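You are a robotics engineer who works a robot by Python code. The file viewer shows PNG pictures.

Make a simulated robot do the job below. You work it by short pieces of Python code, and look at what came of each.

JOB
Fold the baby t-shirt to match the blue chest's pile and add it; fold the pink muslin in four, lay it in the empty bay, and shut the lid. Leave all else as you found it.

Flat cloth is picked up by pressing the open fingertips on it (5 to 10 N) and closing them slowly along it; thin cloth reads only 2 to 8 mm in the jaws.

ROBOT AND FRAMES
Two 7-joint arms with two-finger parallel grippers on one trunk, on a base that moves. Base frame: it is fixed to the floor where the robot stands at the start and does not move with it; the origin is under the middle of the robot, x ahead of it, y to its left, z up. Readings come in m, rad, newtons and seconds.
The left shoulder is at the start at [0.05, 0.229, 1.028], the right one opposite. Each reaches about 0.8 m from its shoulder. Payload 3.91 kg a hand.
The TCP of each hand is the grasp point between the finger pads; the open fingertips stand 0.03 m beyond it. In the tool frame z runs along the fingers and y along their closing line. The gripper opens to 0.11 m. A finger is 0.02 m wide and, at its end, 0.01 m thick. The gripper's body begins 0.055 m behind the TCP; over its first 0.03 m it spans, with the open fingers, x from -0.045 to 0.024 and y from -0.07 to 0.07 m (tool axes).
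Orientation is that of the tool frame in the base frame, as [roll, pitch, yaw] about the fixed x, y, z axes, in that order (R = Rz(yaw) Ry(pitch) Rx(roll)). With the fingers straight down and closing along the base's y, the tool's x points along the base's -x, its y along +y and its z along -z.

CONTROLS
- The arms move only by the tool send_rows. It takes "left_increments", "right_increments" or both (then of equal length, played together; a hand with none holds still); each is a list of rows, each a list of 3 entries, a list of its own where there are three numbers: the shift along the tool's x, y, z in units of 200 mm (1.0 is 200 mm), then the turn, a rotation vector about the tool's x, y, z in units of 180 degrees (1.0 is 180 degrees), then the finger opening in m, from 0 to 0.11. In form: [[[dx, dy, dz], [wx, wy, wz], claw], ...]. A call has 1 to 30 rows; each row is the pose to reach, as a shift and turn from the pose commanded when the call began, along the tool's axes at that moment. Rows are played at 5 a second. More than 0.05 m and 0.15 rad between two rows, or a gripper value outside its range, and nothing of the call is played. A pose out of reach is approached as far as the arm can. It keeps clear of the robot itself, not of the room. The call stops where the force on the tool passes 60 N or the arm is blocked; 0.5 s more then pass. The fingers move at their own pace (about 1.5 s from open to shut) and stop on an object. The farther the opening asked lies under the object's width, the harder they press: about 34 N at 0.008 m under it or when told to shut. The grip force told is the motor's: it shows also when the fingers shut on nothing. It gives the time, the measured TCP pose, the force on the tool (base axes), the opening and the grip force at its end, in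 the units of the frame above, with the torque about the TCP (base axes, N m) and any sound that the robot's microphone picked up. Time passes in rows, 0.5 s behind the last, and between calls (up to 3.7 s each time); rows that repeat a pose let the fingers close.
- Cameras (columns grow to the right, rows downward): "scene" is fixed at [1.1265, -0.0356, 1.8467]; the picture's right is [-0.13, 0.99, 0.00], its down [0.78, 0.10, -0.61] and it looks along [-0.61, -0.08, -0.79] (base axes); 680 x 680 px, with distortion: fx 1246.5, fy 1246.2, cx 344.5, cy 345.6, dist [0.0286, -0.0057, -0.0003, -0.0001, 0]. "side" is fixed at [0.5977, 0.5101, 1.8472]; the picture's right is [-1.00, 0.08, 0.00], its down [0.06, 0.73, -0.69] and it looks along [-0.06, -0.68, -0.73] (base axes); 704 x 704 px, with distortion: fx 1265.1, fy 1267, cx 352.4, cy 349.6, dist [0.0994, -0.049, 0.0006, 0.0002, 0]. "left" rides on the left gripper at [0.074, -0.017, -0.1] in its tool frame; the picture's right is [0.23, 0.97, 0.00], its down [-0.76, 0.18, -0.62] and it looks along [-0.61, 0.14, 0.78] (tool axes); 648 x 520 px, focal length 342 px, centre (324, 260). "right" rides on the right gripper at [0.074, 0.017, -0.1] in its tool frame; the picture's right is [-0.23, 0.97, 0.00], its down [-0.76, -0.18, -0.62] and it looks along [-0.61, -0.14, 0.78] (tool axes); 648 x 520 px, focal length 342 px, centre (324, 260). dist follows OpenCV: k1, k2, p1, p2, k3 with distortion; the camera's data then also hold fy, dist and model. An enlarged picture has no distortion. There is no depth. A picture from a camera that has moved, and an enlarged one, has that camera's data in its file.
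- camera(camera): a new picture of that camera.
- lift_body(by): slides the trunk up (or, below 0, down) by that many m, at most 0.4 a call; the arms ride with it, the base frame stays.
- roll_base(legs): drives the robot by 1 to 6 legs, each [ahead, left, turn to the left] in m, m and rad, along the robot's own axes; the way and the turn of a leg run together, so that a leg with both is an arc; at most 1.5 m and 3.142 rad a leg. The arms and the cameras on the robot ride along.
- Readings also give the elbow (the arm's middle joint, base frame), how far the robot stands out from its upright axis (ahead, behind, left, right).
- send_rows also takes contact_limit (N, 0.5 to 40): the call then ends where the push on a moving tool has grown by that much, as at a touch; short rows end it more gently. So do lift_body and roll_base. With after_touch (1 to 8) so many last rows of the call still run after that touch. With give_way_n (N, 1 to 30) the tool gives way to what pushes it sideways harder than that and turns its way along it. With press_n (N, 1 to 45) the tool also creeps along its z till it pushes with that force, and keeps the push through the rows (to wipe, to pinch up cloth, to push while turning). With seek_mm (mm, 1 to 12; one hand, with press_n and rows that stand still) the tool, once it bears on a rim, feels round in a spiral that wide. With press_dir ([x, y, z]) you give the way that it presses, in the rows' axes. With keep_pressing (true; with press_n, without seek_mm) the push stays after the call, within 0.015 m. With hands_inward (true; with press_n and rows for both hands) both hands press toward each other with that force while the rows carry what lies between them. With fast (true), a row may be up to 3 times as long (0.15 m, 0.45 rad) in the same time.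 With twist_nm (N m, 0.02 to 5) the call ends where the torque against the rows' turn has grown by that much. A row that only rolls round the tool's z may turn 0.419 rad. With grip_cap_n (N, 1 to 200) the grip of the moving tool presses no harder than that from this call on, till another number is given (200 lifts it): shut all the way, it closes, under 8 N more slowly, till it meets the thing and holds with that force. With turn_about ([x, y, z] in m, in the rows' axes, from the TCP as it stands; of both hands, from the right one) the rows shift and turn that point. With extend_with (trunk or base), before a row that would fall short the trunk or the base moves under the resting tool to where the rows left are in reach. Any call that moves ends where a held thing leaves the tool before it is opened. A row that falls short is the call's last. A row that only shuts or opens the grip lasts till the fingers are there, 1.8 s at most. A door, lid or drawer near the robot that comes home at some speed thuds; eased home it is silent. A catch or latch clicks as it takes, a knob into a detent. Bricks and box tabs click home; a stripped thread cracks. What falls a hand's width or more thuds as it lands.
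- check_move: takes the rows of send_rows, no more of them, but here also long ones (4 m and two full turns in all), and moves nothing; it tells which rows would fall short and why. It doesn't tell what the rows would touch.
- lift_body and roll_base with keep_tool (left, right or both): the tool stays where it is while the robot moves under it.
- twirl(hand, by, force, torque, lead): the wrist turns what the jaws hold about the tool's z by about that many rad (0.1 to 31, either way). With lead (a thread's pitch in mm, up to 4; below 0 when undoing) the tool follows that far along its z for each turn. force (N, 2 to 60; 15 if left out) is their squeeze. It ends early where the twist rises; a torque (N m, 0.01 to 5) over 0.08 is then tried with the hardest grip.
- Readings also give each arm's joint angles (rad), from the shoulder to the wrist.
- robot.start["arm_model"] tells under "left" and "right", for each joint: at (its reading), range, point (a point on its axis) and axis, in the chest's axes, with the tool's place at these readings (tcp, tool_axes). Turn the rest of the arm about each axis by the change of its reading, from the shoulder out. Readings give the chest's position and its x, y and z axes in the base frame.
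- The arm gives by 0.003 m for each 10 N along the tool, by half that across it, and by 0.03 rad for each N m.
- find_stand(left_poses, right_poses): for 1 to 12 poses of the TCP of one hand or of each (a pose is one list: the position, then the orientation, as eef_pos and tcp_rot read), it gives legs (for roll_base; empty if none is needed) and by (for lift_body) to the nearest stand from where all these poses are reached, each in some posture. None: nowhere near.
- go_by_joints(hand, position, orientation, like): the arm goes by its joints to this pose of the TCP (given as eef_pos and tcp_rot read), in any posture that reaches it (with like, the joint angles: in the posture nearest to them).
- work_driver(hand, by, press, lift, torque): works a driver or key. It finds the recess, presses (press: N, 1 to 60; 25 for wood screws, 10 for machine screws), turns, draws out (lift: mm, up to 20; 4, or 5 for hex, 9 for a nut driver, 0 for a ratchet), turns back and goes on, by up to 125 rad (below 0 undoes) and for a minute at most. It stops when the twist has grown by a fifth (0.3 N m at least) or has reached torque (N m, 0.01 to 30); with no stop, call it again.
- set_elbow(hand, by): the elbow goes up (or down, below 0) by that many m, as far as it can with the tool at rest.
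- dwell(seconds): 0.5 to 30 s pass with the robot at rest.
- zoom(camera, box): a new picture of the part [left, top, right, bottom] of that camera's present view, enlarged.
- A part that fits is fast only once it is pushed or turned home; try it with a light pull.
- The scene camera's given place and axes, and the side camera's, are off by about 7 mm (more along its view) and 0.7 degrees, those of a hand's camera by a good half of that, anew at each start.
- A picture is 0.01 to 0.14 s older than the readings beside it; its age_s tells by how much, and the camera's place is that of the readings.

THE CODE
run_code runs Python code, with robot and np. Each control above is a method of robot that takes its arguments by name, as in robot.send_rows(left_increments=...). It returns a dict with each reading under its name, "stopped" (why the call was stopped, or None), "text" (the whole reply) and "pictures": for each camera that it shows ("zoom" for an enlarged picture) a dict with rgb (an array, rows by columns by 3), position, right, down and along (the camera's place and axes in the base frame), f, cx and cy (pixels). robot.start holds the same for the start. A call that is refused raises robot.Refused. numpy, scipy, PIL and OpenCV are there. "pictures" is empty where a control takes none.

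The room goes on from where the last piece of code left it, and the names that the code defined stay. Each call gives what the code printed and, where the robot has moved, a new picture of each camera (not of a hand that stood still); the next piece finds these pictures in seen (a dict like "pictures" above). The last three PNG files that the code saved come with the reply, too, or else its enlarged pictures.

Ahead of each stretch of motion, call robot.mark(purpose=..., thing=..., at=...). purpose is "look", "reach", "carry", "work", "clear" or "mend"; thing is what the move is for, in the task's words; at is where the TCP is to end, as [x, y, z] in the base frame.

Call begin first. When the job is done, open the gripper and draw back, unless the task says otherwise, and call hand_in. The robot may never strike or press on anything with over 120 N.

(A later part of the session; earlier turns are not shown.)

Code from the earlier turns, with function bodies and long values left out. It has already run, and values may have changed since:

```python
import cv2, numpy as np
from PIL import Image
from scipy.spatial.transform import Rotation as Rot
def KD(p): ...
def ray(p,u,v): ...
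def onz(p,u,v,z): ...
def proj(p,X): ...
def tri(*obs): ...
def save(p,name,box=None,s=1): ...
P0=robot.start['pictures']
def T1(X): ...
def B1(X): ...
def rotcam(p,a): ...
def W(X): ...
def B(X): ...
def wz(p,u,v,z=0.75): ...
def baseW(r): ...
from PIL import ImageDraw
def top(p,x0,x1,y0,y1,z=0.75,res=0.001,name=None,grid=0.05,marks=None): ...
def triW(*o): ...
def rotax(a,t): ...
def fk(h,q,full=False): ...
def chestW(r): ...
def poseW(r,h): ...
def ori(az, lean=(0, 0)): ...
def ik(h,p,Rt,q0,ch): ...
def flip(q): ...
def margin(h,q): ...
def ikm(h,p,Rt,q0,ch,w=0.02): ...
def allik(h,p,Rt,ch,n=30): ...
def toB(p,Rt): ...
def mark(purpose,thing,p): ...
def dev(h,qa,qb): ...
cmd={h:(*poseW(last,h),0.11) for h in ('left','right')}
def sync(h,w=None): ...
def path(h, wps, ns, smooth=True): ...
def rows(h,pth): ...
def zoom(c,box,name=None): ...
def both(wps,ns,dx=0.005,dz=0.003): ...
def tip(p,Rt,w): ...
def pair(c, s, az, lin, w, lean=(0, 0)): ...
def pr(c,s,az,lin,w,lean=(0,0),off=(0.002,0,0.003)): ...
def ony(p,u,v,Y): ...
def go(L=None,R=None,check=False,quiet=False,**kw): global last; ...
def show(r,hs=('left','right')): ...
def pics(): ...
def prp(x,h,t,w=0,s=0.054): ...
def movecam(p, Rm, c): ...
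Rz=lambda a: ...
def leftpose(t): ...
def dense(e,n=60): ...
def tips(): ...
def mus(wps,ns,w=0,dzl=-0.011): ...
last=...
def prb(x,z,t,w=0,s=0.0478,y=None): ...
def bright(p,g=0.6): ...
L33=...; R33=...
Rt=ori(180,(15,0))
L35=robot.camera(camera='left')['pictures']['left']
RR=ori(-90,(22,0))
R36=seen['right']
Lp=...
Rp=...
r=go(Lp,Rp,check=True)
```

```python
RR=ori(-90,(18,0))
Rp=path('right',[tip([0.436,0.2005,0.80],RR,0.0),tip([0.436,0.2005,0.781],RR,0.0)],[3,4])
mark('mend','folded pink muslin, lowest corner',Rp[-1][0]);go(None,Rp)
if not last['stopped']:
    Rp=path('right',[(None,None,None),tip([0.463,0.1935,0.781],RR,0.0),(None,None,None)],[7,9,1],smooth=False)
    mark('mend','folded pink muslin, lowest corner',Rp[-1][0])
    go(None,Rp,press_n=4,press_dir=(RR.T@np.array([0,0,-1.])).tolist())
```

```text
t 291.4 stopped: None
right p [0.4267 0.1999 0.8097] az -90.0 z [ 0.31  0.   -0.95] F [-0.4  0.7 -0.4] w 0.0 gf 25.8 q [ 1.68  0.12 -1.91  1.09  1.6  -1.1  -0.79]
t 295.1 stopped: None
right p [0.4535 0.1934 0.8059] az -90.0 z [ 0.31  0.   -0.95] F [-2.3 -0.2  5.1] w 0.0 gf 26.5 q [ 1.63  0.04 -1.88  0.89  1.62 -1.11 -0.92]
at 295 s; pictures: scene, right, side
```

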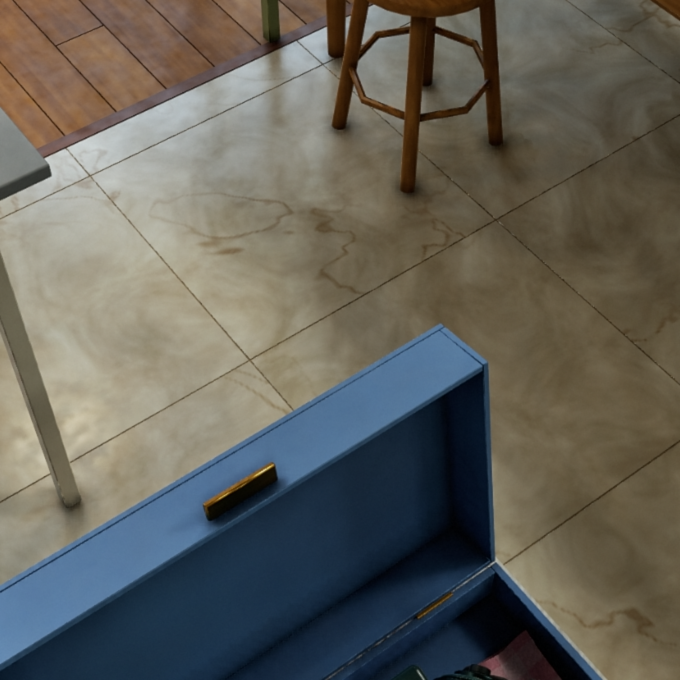

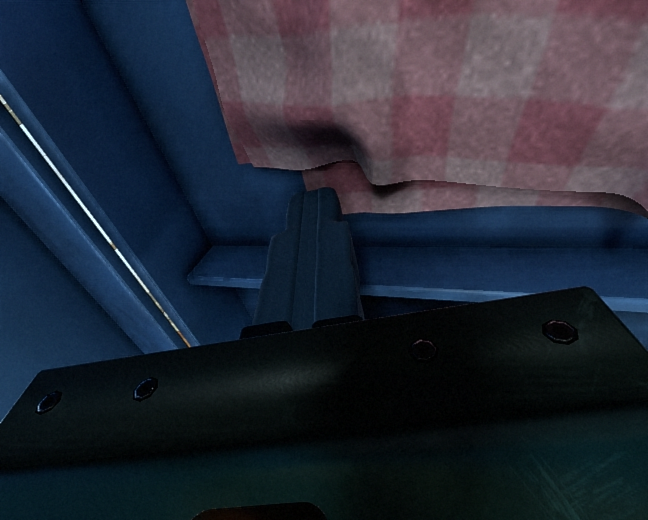

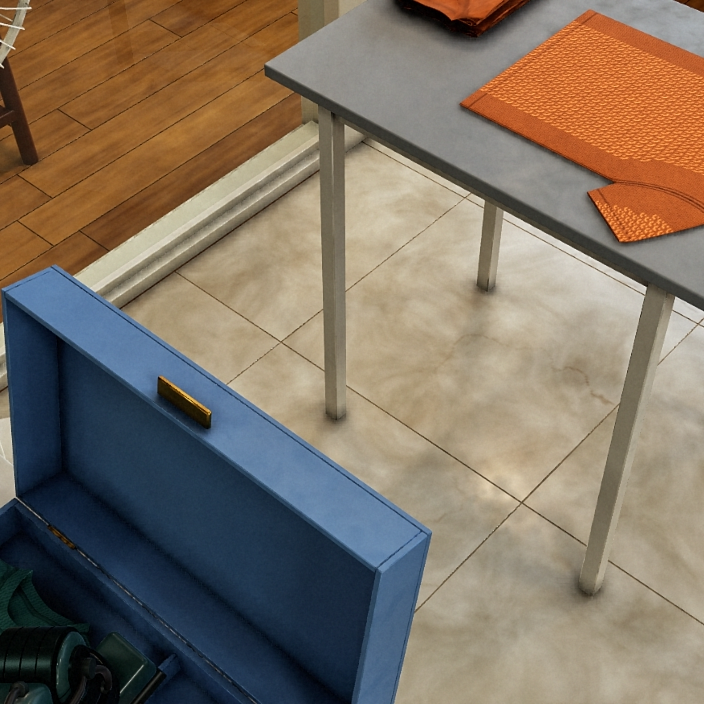

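```python
R38=seen['right'];S38=seen['scene']
print('top corners',wz(R38,252,166,0.773),wz(R38,238,164,0.771),'bottom back edge',wz(R38,302,172,0.770),wz(R38,306,190,0.770),'bottom side edge',wz(R38,345,214,0.769),wz(R38,480,207,0.769),wz(R38,620,208,0.772))
print('back right now',wz(S38,526,630,0.794),'before',wz(P0['scene'],513,637,0.794))
zc=zoom('scene',[440,560,600,680],'a.png');zr=zoom('right',[200,90,440,250],'b.png')
```

```text
top corners [0.4933 0.1727 0.773 ] [0.5017 0.1719 0.771 ] bottom back edge [0.4716 0.1789 0.77  ] [0.4723 0.1877 0.77  ] bottom side edge [0.4567 0.2019 0.769 ] [0.3996 0.2004 0.769 ] [0.3558 0.2007 0.772 ]
back right now [0.4802 0.0349 0.794 ] before [0.4819 0.0489 0.794 ]
at 295 s; pictures: a.png, b.png
```

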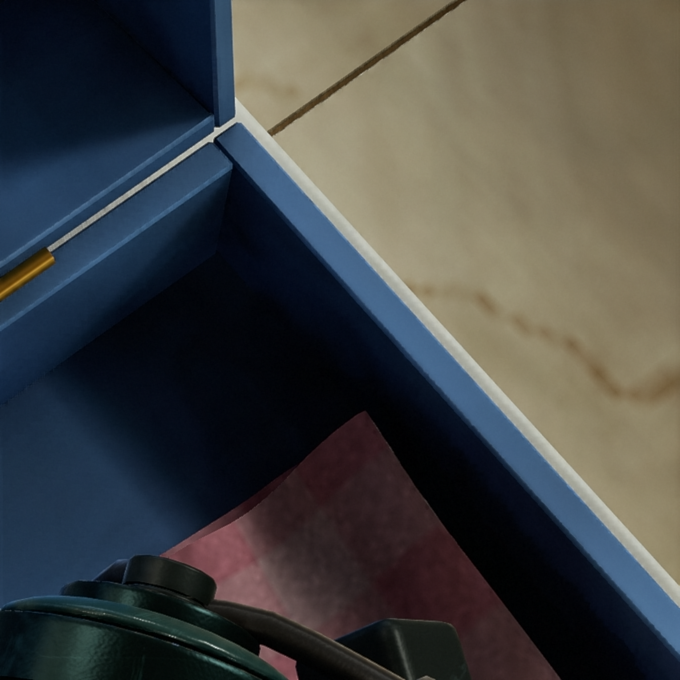

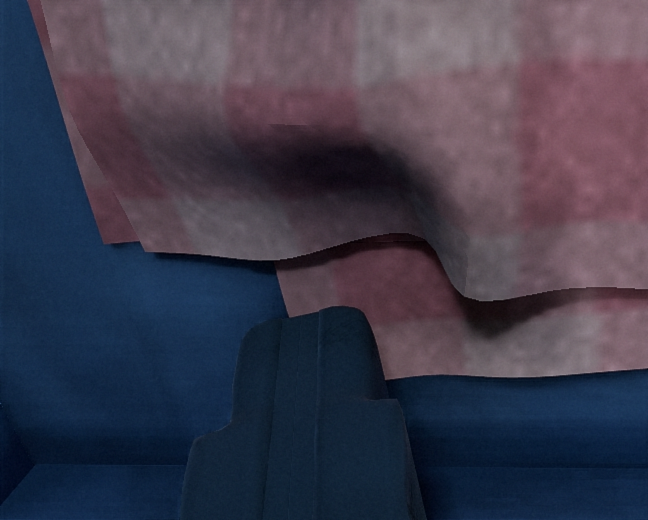

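```python
Bc=np.array([0.464,0.194]);Ac=np.array([0.488,0.166]);u=(Ac-Bc)/np.linalg.norm(Ac-Bc);v=np.array([-u[1],u[0]])
azv=np.degrees(np.arctan2(v[1],v[0]));print(azv)
RN=Rot.from_rotvec(np.radians(1.5)*np.array([v[0],v[1],0])*-1).as_matrix()@Rz(azv-90)@ori(-90,(0,25))
print('z',RN[:,2],'y',RN[:,1],'A side higher by',(RN[:,1]*np.sign(RN[:2,1]@u))[2]*0.037)
cc=(Ac+Bc)/2+0.008*v
Rp=path('right',[tip([0.463,0.193,0.80],ori(-95,(19,3)),0.005),tip([cc[0]-0.002,cc[1]-0.002,0.803],RN,0.029),tip([cc[0],cc[1],0.786],RN,0.029)],[3,7,3])
r=go(None,Rp,check=True)
if 'fall short' not in r['text']:
    mark('mend','folded pink muslin, bring the corners together',Rp[-1][0]);go(None,Rp)
    R39=robot.camera(camera='right')['pictures']['right'];z39=zoom('right',[200,90,440,270])
    I=Image.fromarray(bright(z39,0.7));d=ImageDraw.Draw(I)
    for q_ in proj(z39,B([[*Ac,0.771],[*Bc,0.770]])): d.ellipse([q_[0]-6,q_[1]-6,q_[0]+6,q_[1]+6],outline=(255,255,0))
    I.save('a.png')
```

```text
40.60129464500443
z [ 0.3363  0.257  -0.906 ] y [-0.6506  0.759  -0.0262] A side higher by 0.0009685470873913078
every row is in reach
t 298.1 stopped: None
right p [0.4719 0.1773 0.811 ] az -138.6 z [ 0.33  0.25 -0.91] F [-0.6  0.3 -0.7] w 0.0294 gf 0.0 q [ 1.56  0.13 -1.74  0.81  1.79 -1.02 -0.31]
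at 298 s; pictures: scene, right, side, a.png
```

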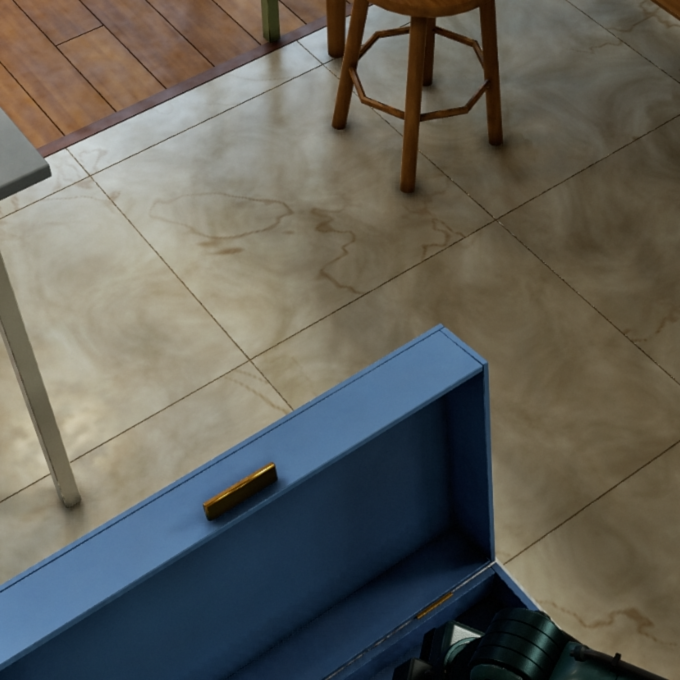

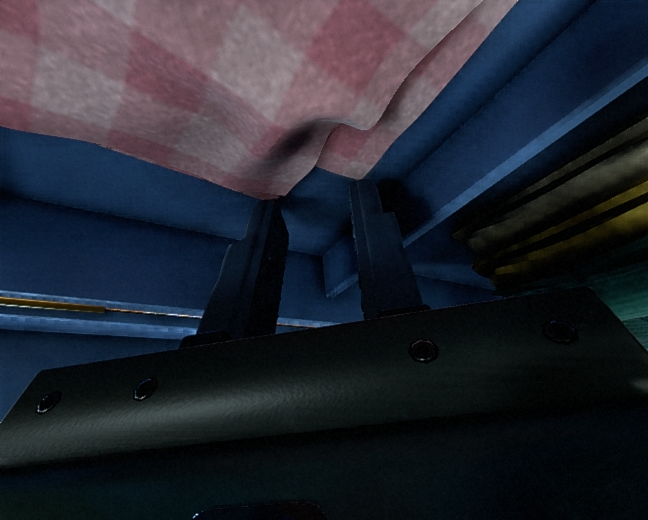

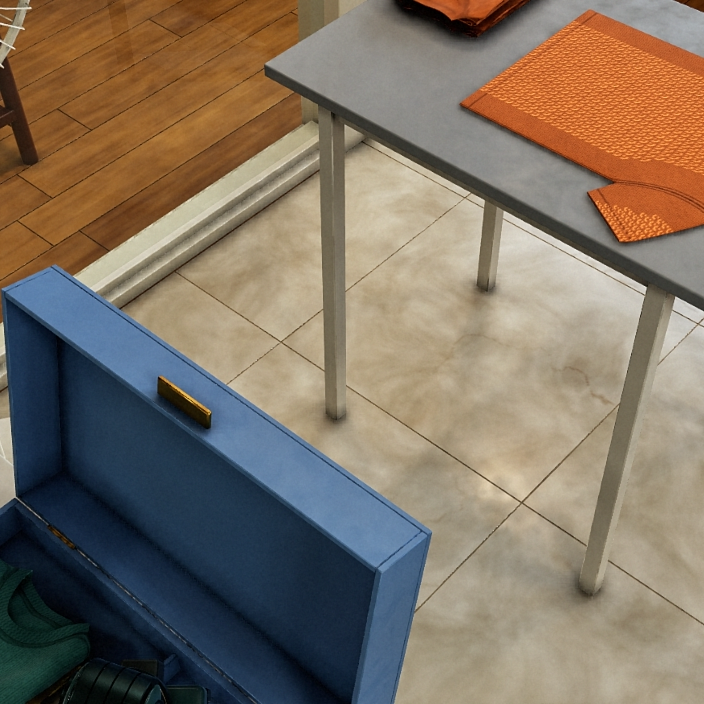

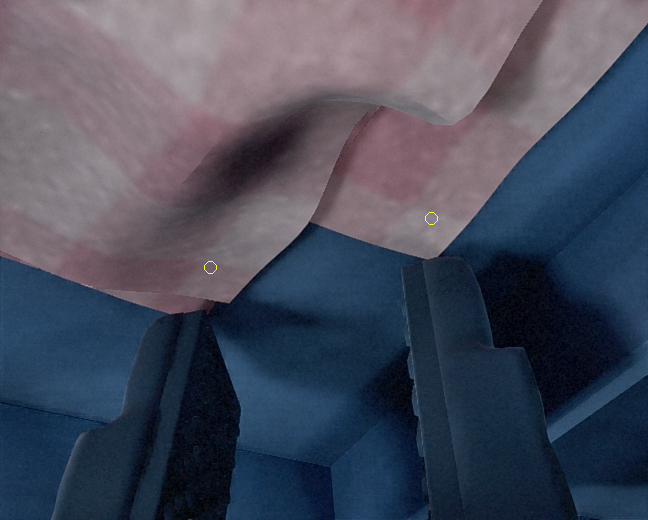

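```python
import inspect
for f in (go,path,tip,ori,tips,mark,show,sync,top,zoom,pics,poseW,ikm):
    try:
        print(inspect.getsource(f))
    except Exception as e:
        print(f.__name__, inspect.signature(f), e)
show(last)
print(tips())
print(cmd)
l,r=pics()
save(r['rgb'],'r_now.png') if False else None
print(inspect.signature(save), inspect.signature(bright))
```

```text
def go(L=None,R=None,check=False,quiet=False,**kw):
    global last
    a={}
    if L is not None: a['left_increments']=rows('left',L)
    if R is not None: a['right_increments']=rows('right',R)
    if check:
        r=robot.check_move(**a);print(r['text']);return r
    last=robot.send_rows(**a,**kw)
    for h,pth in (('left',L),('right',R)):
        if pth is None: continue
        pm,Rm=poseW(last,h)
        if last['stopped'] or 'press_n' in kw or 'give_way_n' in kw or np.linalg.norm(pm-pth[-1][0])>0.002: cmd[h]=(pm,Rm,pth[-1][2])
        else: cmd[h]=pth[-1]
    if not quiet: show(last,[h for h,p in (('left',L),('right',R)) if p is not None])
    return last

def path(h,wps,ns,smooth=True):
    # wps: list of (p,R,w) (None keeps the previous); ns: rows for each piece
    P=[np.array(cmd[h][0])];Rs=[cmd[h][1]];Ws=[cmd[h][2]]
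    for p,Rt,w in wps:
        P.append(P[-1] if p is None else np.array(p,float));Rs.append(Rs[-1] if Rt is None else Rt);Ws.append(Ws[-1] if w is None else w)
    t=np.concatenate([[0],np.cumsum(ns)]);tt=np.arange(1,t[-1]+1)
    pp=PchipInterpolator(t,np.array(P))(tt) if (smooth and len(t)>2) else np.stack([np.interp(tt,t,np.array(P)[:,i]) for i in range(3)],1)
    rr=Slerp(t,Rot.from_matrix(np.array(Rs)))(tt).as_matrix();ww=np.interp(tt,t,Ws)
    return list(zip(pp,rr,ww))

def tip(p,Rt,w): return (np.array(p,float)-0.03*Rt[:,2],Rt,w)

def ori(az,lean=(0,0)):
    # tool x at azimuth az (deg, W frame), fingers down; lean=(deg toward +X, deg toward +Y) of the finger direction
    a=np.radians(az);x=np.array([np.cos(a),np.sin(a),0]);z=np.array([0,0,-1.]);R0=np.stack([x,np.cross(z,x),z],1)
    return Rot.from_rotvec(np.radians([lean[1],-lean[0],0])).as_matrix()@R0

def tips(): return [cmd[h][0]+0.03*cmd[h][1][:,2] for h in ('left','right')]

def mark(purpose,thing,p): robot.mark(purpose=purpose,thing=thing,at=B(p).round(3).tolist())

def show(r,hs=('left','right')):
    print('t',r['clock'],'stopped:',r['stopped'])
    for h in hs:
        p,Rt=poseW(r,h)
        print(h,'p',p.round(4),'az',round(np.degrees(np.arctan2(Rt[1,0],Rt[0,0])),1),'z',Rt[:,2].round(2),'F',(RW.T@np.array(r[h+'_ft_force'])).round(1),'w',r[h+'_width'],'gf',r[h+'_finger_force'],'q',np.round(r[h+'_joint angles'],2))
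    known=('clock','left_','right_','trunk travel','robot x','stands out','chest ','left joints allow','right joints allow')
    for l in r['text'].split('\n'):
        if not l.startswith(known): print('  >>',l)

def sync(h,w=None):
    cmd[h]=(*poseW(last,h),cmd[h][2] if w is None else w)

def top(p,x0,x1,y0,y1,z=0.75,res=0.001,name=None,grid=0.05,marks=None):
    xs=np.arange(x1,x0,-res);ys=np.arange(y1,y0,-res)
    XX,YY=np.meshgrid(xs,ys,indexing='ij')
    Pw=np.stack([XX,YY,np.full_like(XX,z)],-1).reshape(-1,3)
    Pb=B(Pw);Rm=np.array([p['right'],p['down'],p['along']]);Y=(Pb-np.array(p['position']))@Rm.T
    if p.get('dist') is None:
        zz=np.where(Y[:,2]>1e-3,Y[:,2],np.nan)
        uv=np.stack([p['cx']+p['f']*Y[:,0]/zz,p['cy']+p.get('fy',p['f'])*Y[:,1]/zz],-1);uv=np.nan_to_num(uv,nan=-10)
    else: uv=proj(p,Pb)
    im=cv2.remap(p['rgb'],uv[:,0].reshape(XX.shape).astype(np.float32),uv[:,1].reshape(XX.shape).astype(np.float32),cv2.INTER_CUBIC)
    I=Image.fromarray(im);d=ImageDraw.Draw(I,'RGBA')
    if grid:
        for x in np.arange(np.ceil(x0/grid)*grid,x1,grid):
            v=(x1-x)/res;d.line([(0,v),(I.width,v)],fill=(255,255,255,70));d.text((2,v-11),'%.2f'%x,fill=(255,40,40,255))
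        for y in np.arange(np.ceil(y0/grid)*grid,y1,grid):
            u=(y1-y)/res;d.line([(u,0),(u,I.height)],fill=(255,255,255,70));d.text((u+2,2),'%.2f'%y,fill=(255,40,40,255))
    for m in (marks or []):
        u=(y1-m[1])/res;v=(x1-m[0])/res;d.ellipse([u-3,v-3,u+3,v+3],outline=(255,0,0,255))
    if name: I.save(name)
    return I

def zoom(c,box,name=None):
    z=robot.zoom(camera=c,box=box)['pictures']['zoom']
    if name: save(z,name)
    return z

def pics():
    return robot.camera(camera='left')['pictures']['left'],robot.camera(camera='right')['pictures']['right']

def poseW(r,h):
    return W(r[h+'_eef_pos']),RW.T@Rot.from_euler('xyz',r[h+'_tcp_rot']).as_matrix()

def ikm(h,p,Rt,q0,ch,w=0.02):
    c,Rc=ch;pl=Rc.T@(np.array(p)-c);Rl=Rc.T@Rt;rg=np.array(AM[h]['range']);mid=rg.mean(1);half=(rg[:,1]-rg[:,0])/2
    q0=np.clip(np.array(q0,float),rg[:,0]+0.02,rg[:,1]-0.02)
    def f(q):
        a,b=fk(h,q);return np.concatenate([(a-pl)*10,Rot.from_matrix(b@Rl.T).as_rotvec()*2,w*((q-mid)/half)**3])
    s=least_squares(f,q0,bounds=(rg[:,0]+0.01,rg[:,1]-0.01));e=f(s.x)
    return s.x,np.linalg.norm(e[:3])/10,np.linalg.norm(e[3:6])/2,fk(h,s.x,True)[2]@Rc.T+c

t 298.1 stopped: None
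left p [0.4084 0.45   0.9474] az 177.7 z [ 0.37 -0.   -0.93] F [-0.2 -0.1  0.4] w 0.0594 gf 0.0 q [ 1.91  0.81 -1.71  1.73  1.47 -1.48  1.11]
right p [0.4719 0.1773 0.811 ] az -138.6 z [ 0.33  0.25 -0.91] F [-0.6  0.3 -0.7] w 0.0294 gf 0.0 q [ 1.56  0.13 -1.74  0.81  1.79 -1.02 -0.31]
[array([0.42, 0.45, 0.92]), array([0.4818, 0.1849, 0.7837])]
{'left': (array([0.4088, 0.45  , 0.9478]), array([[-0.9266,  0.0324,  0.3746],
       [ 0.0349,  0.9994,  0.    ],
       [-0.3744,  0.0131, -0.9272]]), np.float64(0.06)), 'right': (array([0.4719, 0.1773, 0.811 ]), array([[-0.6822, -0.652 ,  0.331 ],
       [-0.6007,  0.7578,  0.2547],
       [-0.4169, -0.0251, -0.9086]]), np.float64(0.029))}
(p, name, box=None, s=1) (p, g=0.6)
at 298 s; pictures: none, as the robot has not moved
```

```python
save(bright(r),'r_now.png',s=2) if isinstance(bright(r),dict) else print(type(bright(r)))
print(Ac,Bc,cc,RN)
s1=robot.camera(camera='scene')['pictures']['scene'];s2=robot.camera(camera='side')['pictures']['side']
save(s1,'s1.png');save(s2,'s2.png')
```

```text
<class 'numpy.ndarray'>
[0.488 0.166] [0.464 0.194] [0.4821 0.1852] [[-0.6809 -0.6506  0.3363]
 [-0.5982  0.759   0.257 ]
 [-0.4225 -0.0262 -0.906 ]]
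at 298 s; pictures: s1.png, s2.png
```

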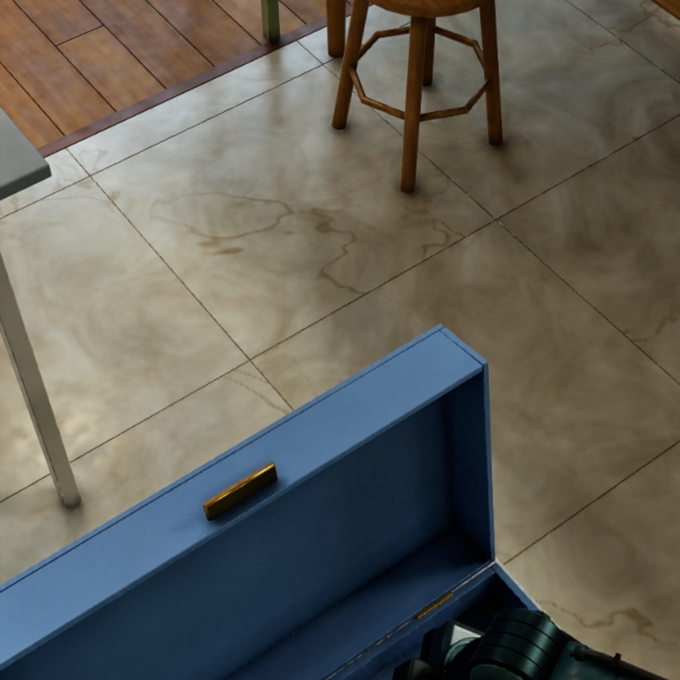

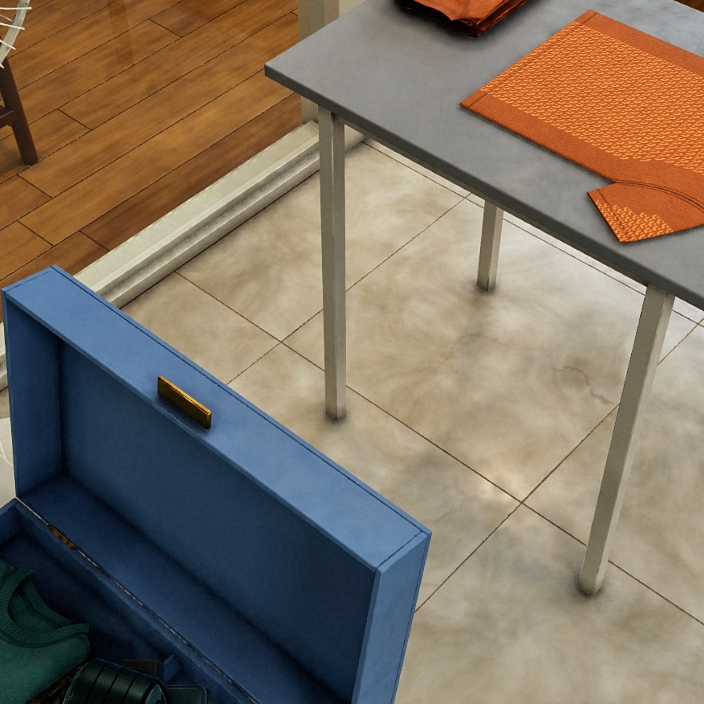

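```python
Image.fromarray(bright(r)).resize((1296,1040),Image.LANCZOS).save('r_now.png')
z1=zoom('scene',[170,420,310,560],'z1.png');z2=zoom('side',[120,335,250,465],'z2.png')
```

```text
at 298 s; pictures: r_now.png, z1.png, z2.png
```

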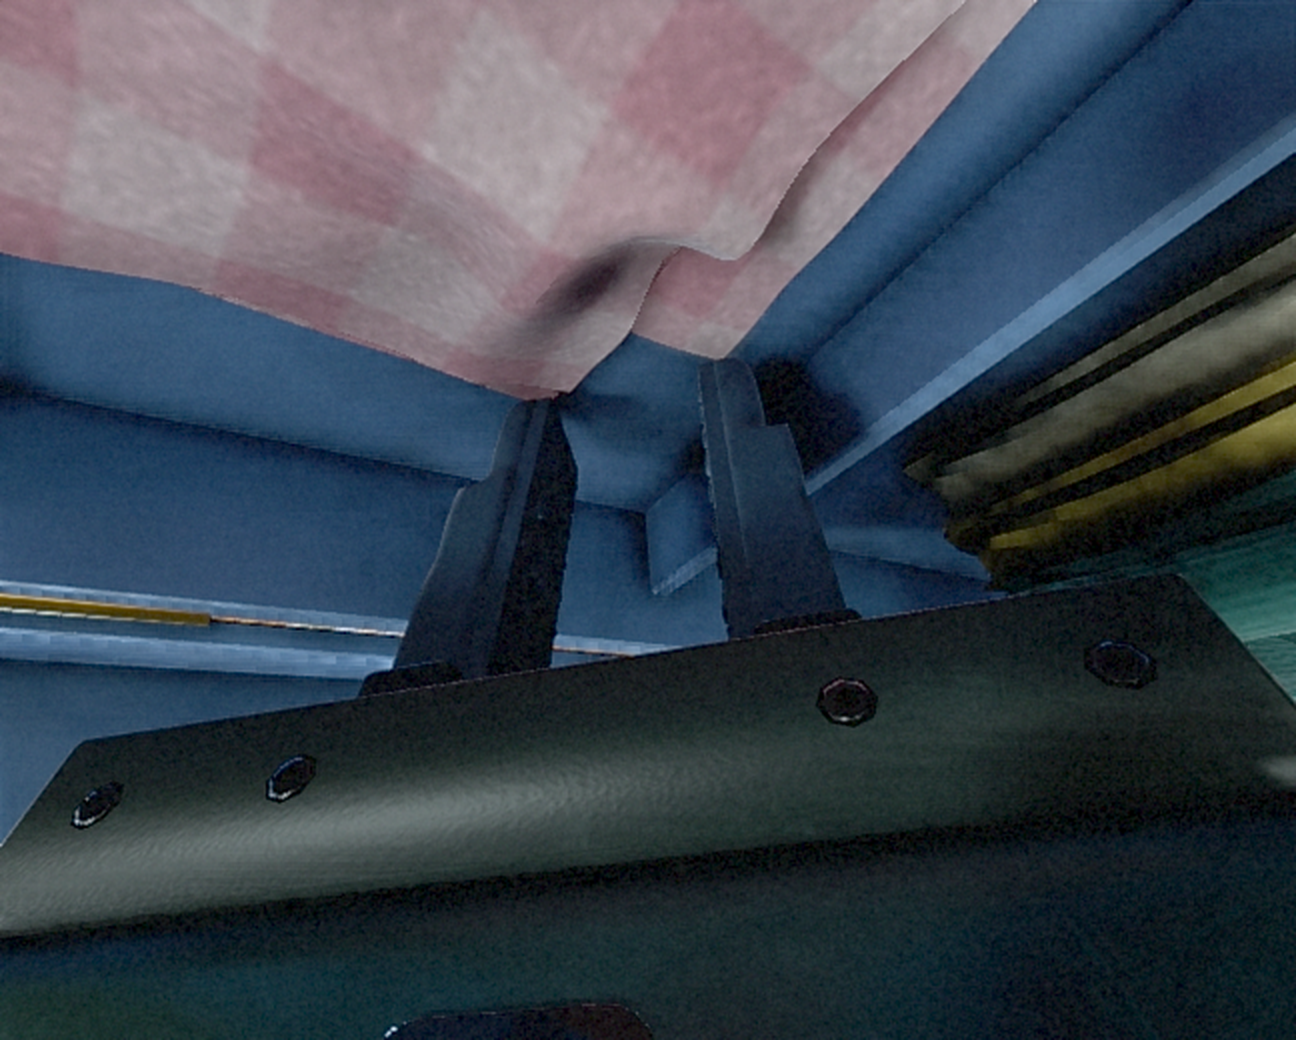

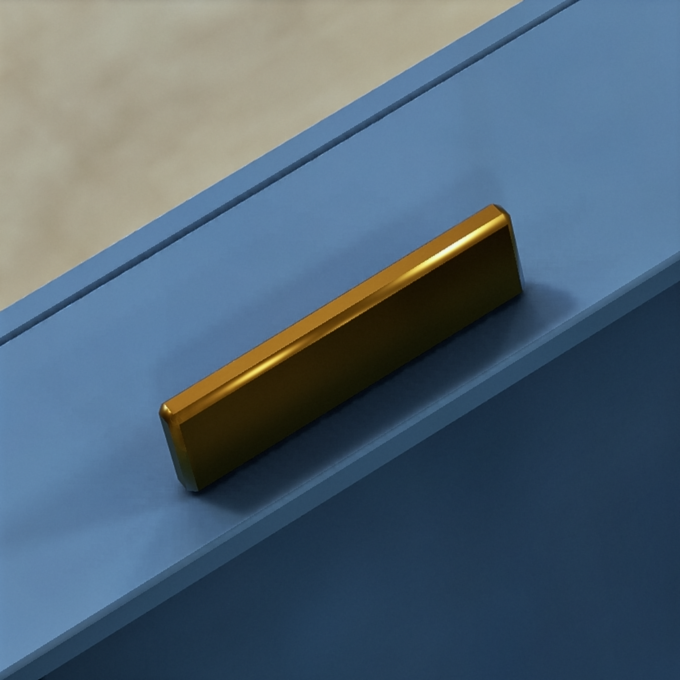

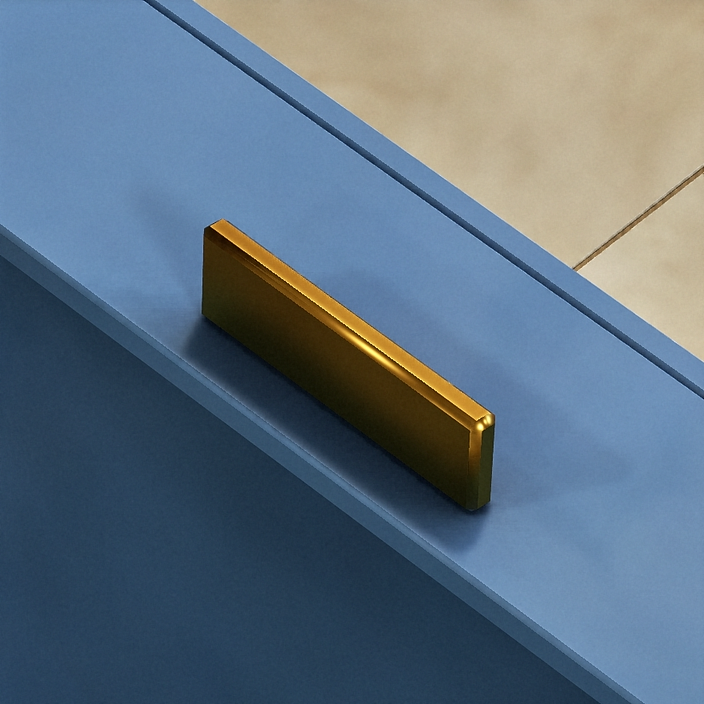

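```python
p0=cmd['right'][0].copy();R0=cmd['right'][1].copy()
mark('work','pink muslin',p0+np.array([-0.010,0.009,-0.007]))
pth=path('right',[(p0,R0,0.029),(p0+np.array([-0.008,0.008,0]),R0,0.008),(p0+np.array([-0.011,0.009,0]),R0,0.008)],[7,7,2],smooth=False)
go(None,pth,press_n=7,press_dir=(R0.T@np.array([0,0,-1.])).tolist())
print(tips())
l,r=pics();Image.fromarray(bright(r)).resize((1296,1040),Image.LANCZOS).save('r_now.png')
```

```text
t 302.1 stopped: None
right p [0.4612 0.1875 0.8062] az -138.5 z [ 0.34  0.26 -0.9 ] F [-0.3  1.5  7.3] w 0.0085 gf 0.0 q [ 1.56  0.17 -1.75  0.91  1.75 -0.99 -0.23]
[array([0.42, 0.45, 0.92]), array([0.4714, 0.1953, 0.7791])]
at 302 s; pictures: scene, right, side, r_now.png
```

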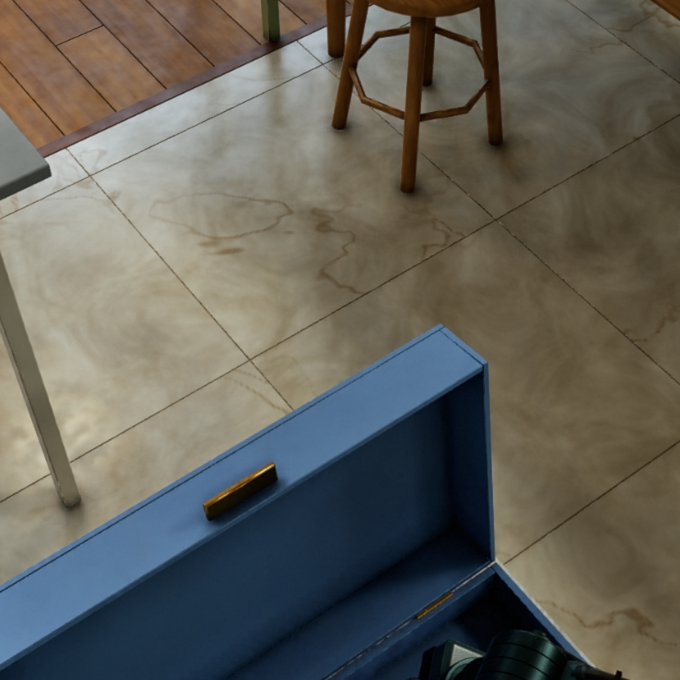

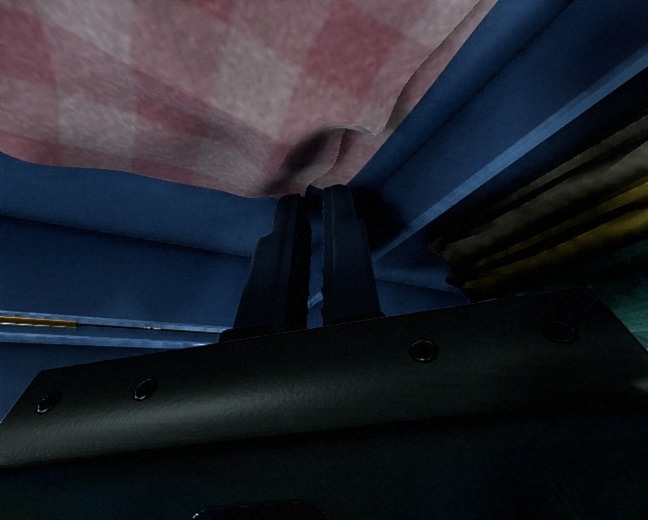

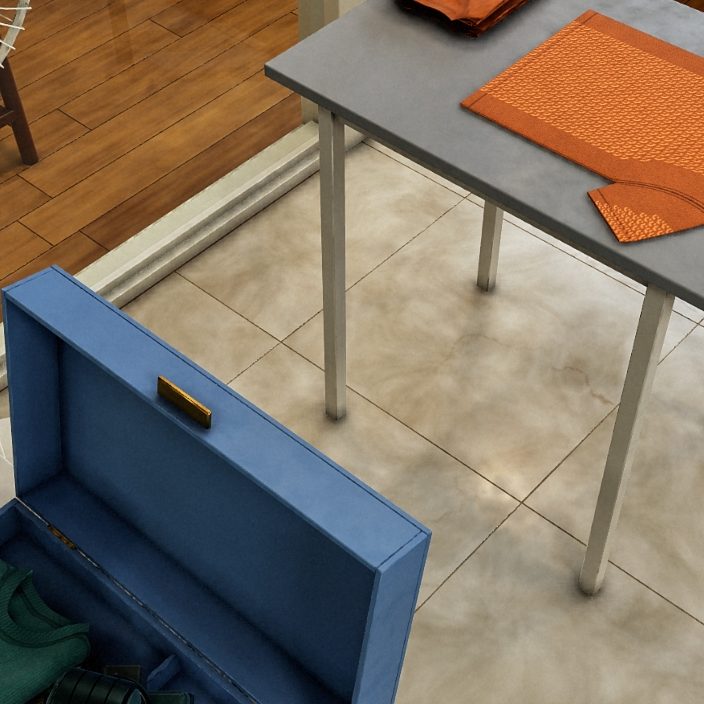

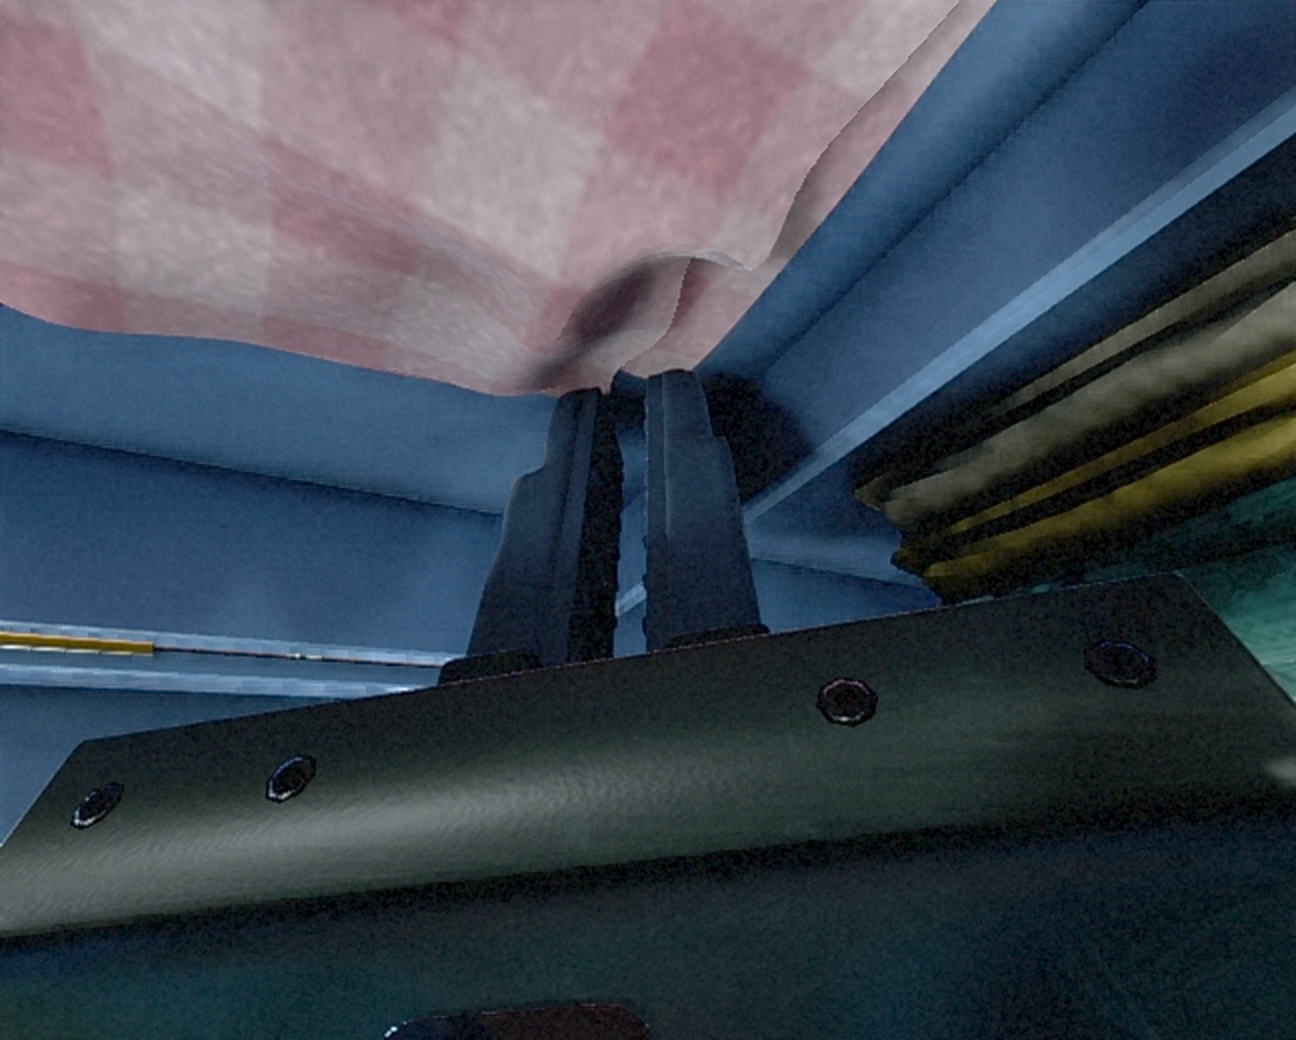

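```python
p0=cmd['right'][0].copy();R0=cmd['right'][1].copy()
p1=p0+np.array([-0.002,-0.002,0.018]);p2=p0+np.array([-0.045,-0.03,0.095])
mark('clear','pink muslin',p2)
pth=path('right',[(p1,R0,0.008),(p2,R0,0.03)],[3,5])
go(None,pth)
l,r=pics();Image.fromarray(bright(r)).resize((1296,1040),Image.LANCZOS).save('r_now.png')
r2=dict(r);r2['rgb']=bright(r)
top(r2,0.26,0.58,0.0,0.26,z=0.775,res=0.0004,name='t.png',grid=0.02)
```

```text
t 304.1 stopped: None
right p [0.4171 0.1567 0.8975] az -138.7 z [ 0.34  0.26 -0.91] F [-0.6  0.5 -0.2] w 0.03 gf 0.0 q [ 1.73  0.38 -1.71  1.23  1.76 -1.11 -0.1 ]
at 304 s; pictures: scene, right, side, r_now.png, t.png
```

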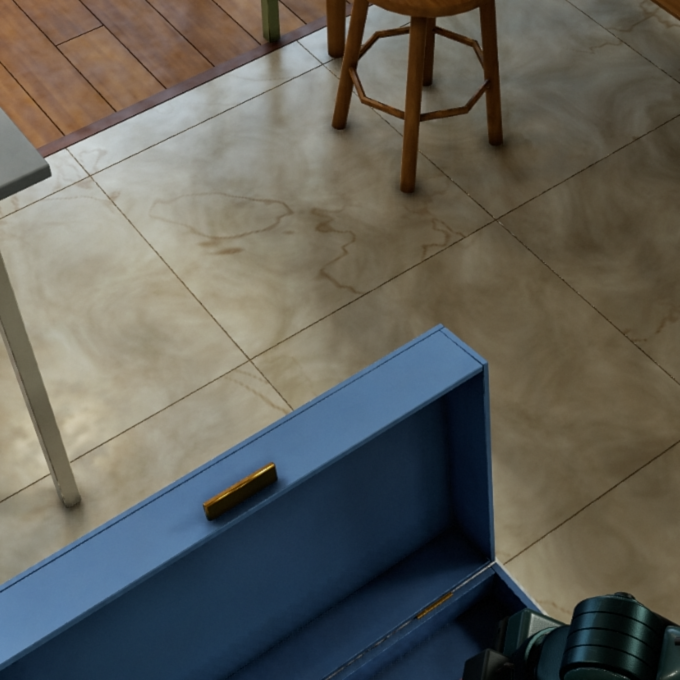

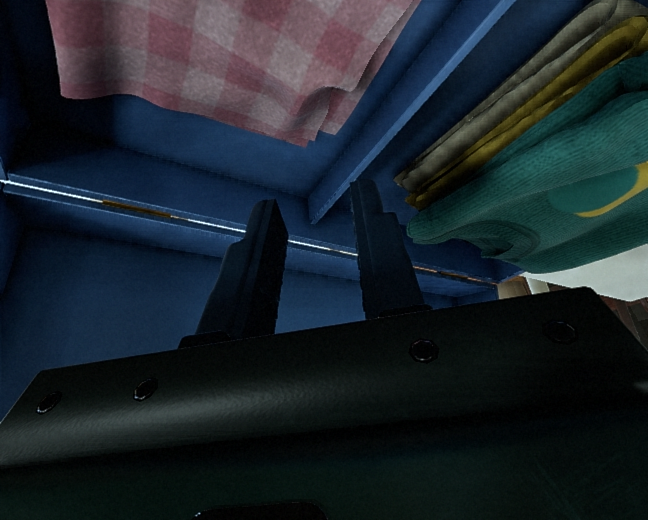

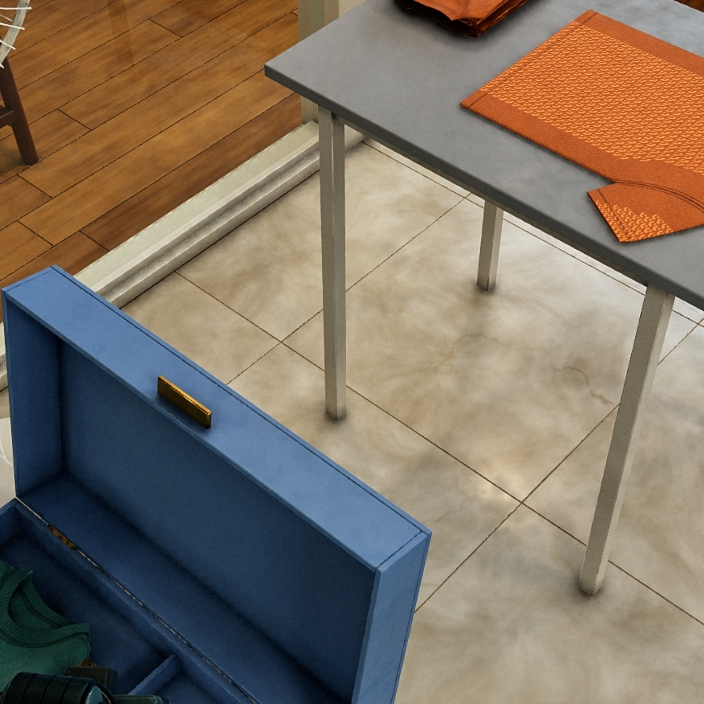

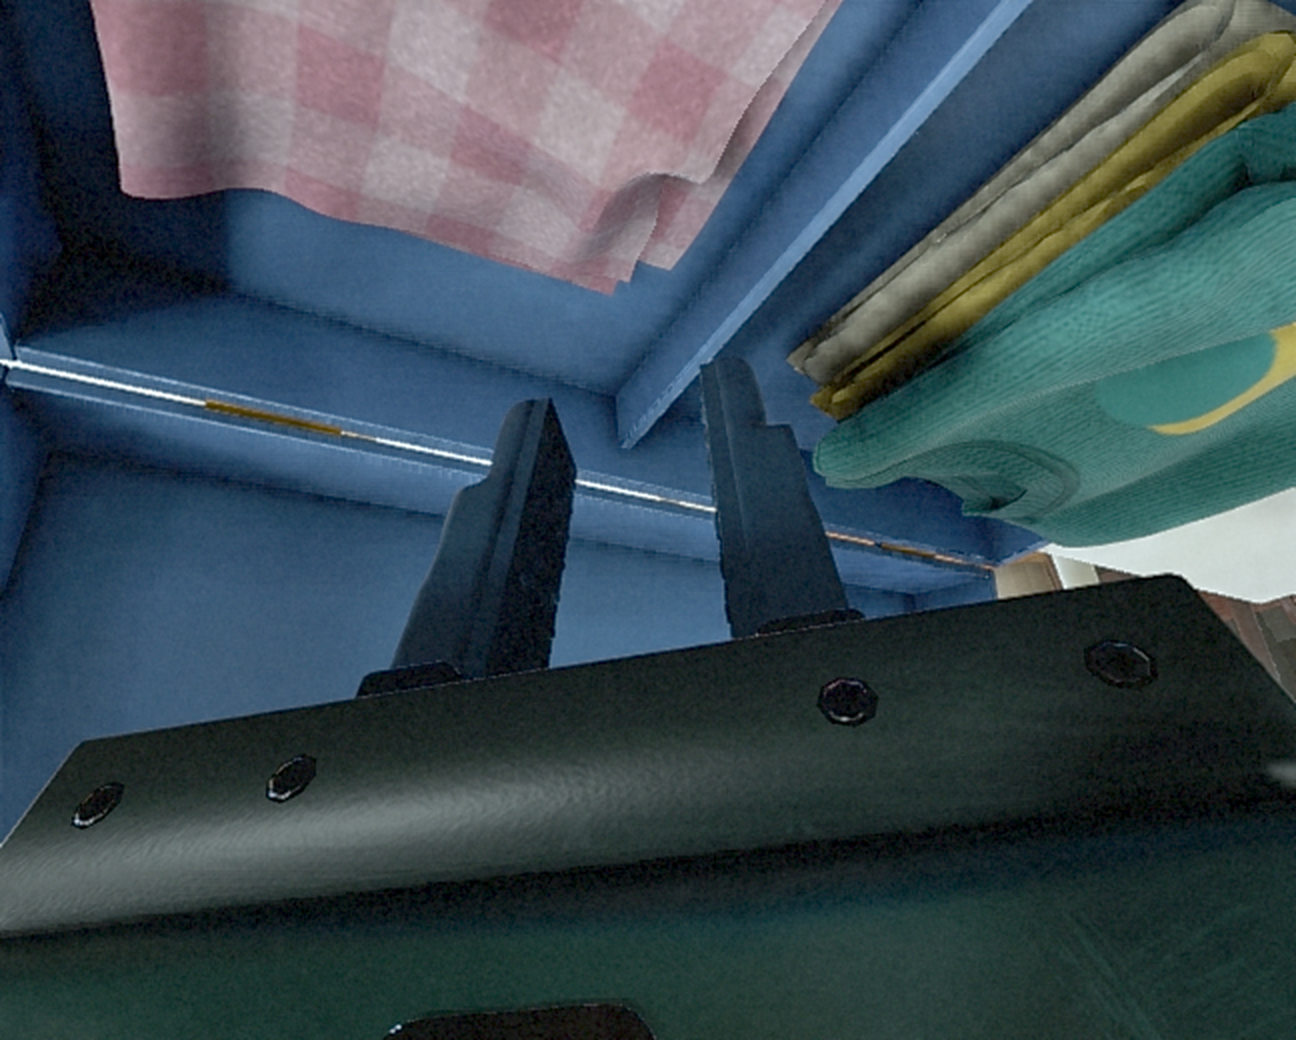

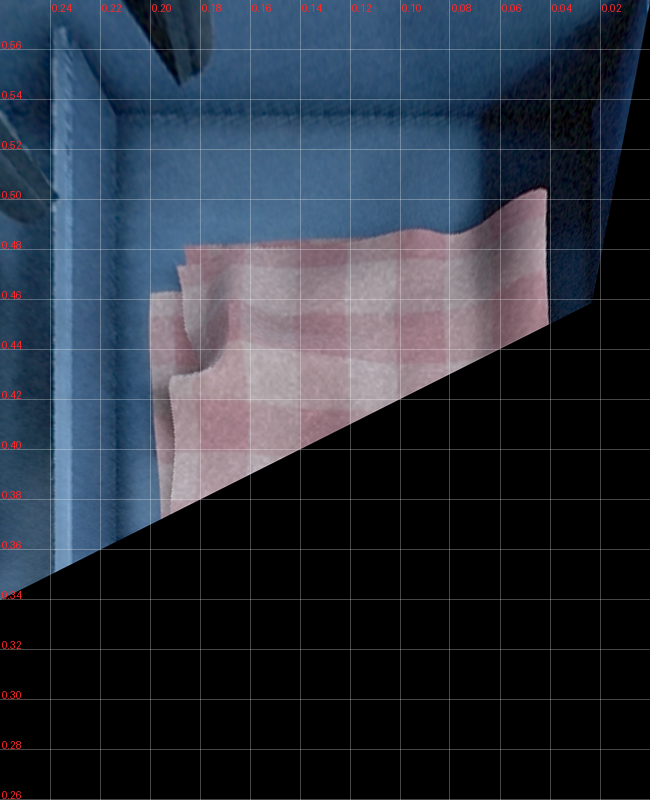

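```python
pts={'topL':((170,408),(215,226)),'topR':((500,210),(484,418)),'botL':((197,490),(203,316)),'botR':((522,293),(470,510))}
for k,(a,b) in pts.items(): print(k,triW((z1,*a),(z2,*b)))
# lid corners
za=zoom('scene',[410,300,520,410],'za.png');zb=zoom('side',[350,485,460,595],'zb.png');zc=zoom('scene',[440,510,550,620],'zc.png')
```

```text
topL (array([0.5994, 0.2718, 1.0841]), [0.0012, 0.0012])
topR (array([0.6   , 0.2142, 1.0843]), [0.001, 0.001])
botL (array([0.5946, 0.2719, 1.0676]), [0.0011, 0.0011])
botR (array([0.5953, 0.2143, 1.0673]), [0.0009, 0.0009])
at 304 s; pictures: za.png, zb.png, zc.png
```

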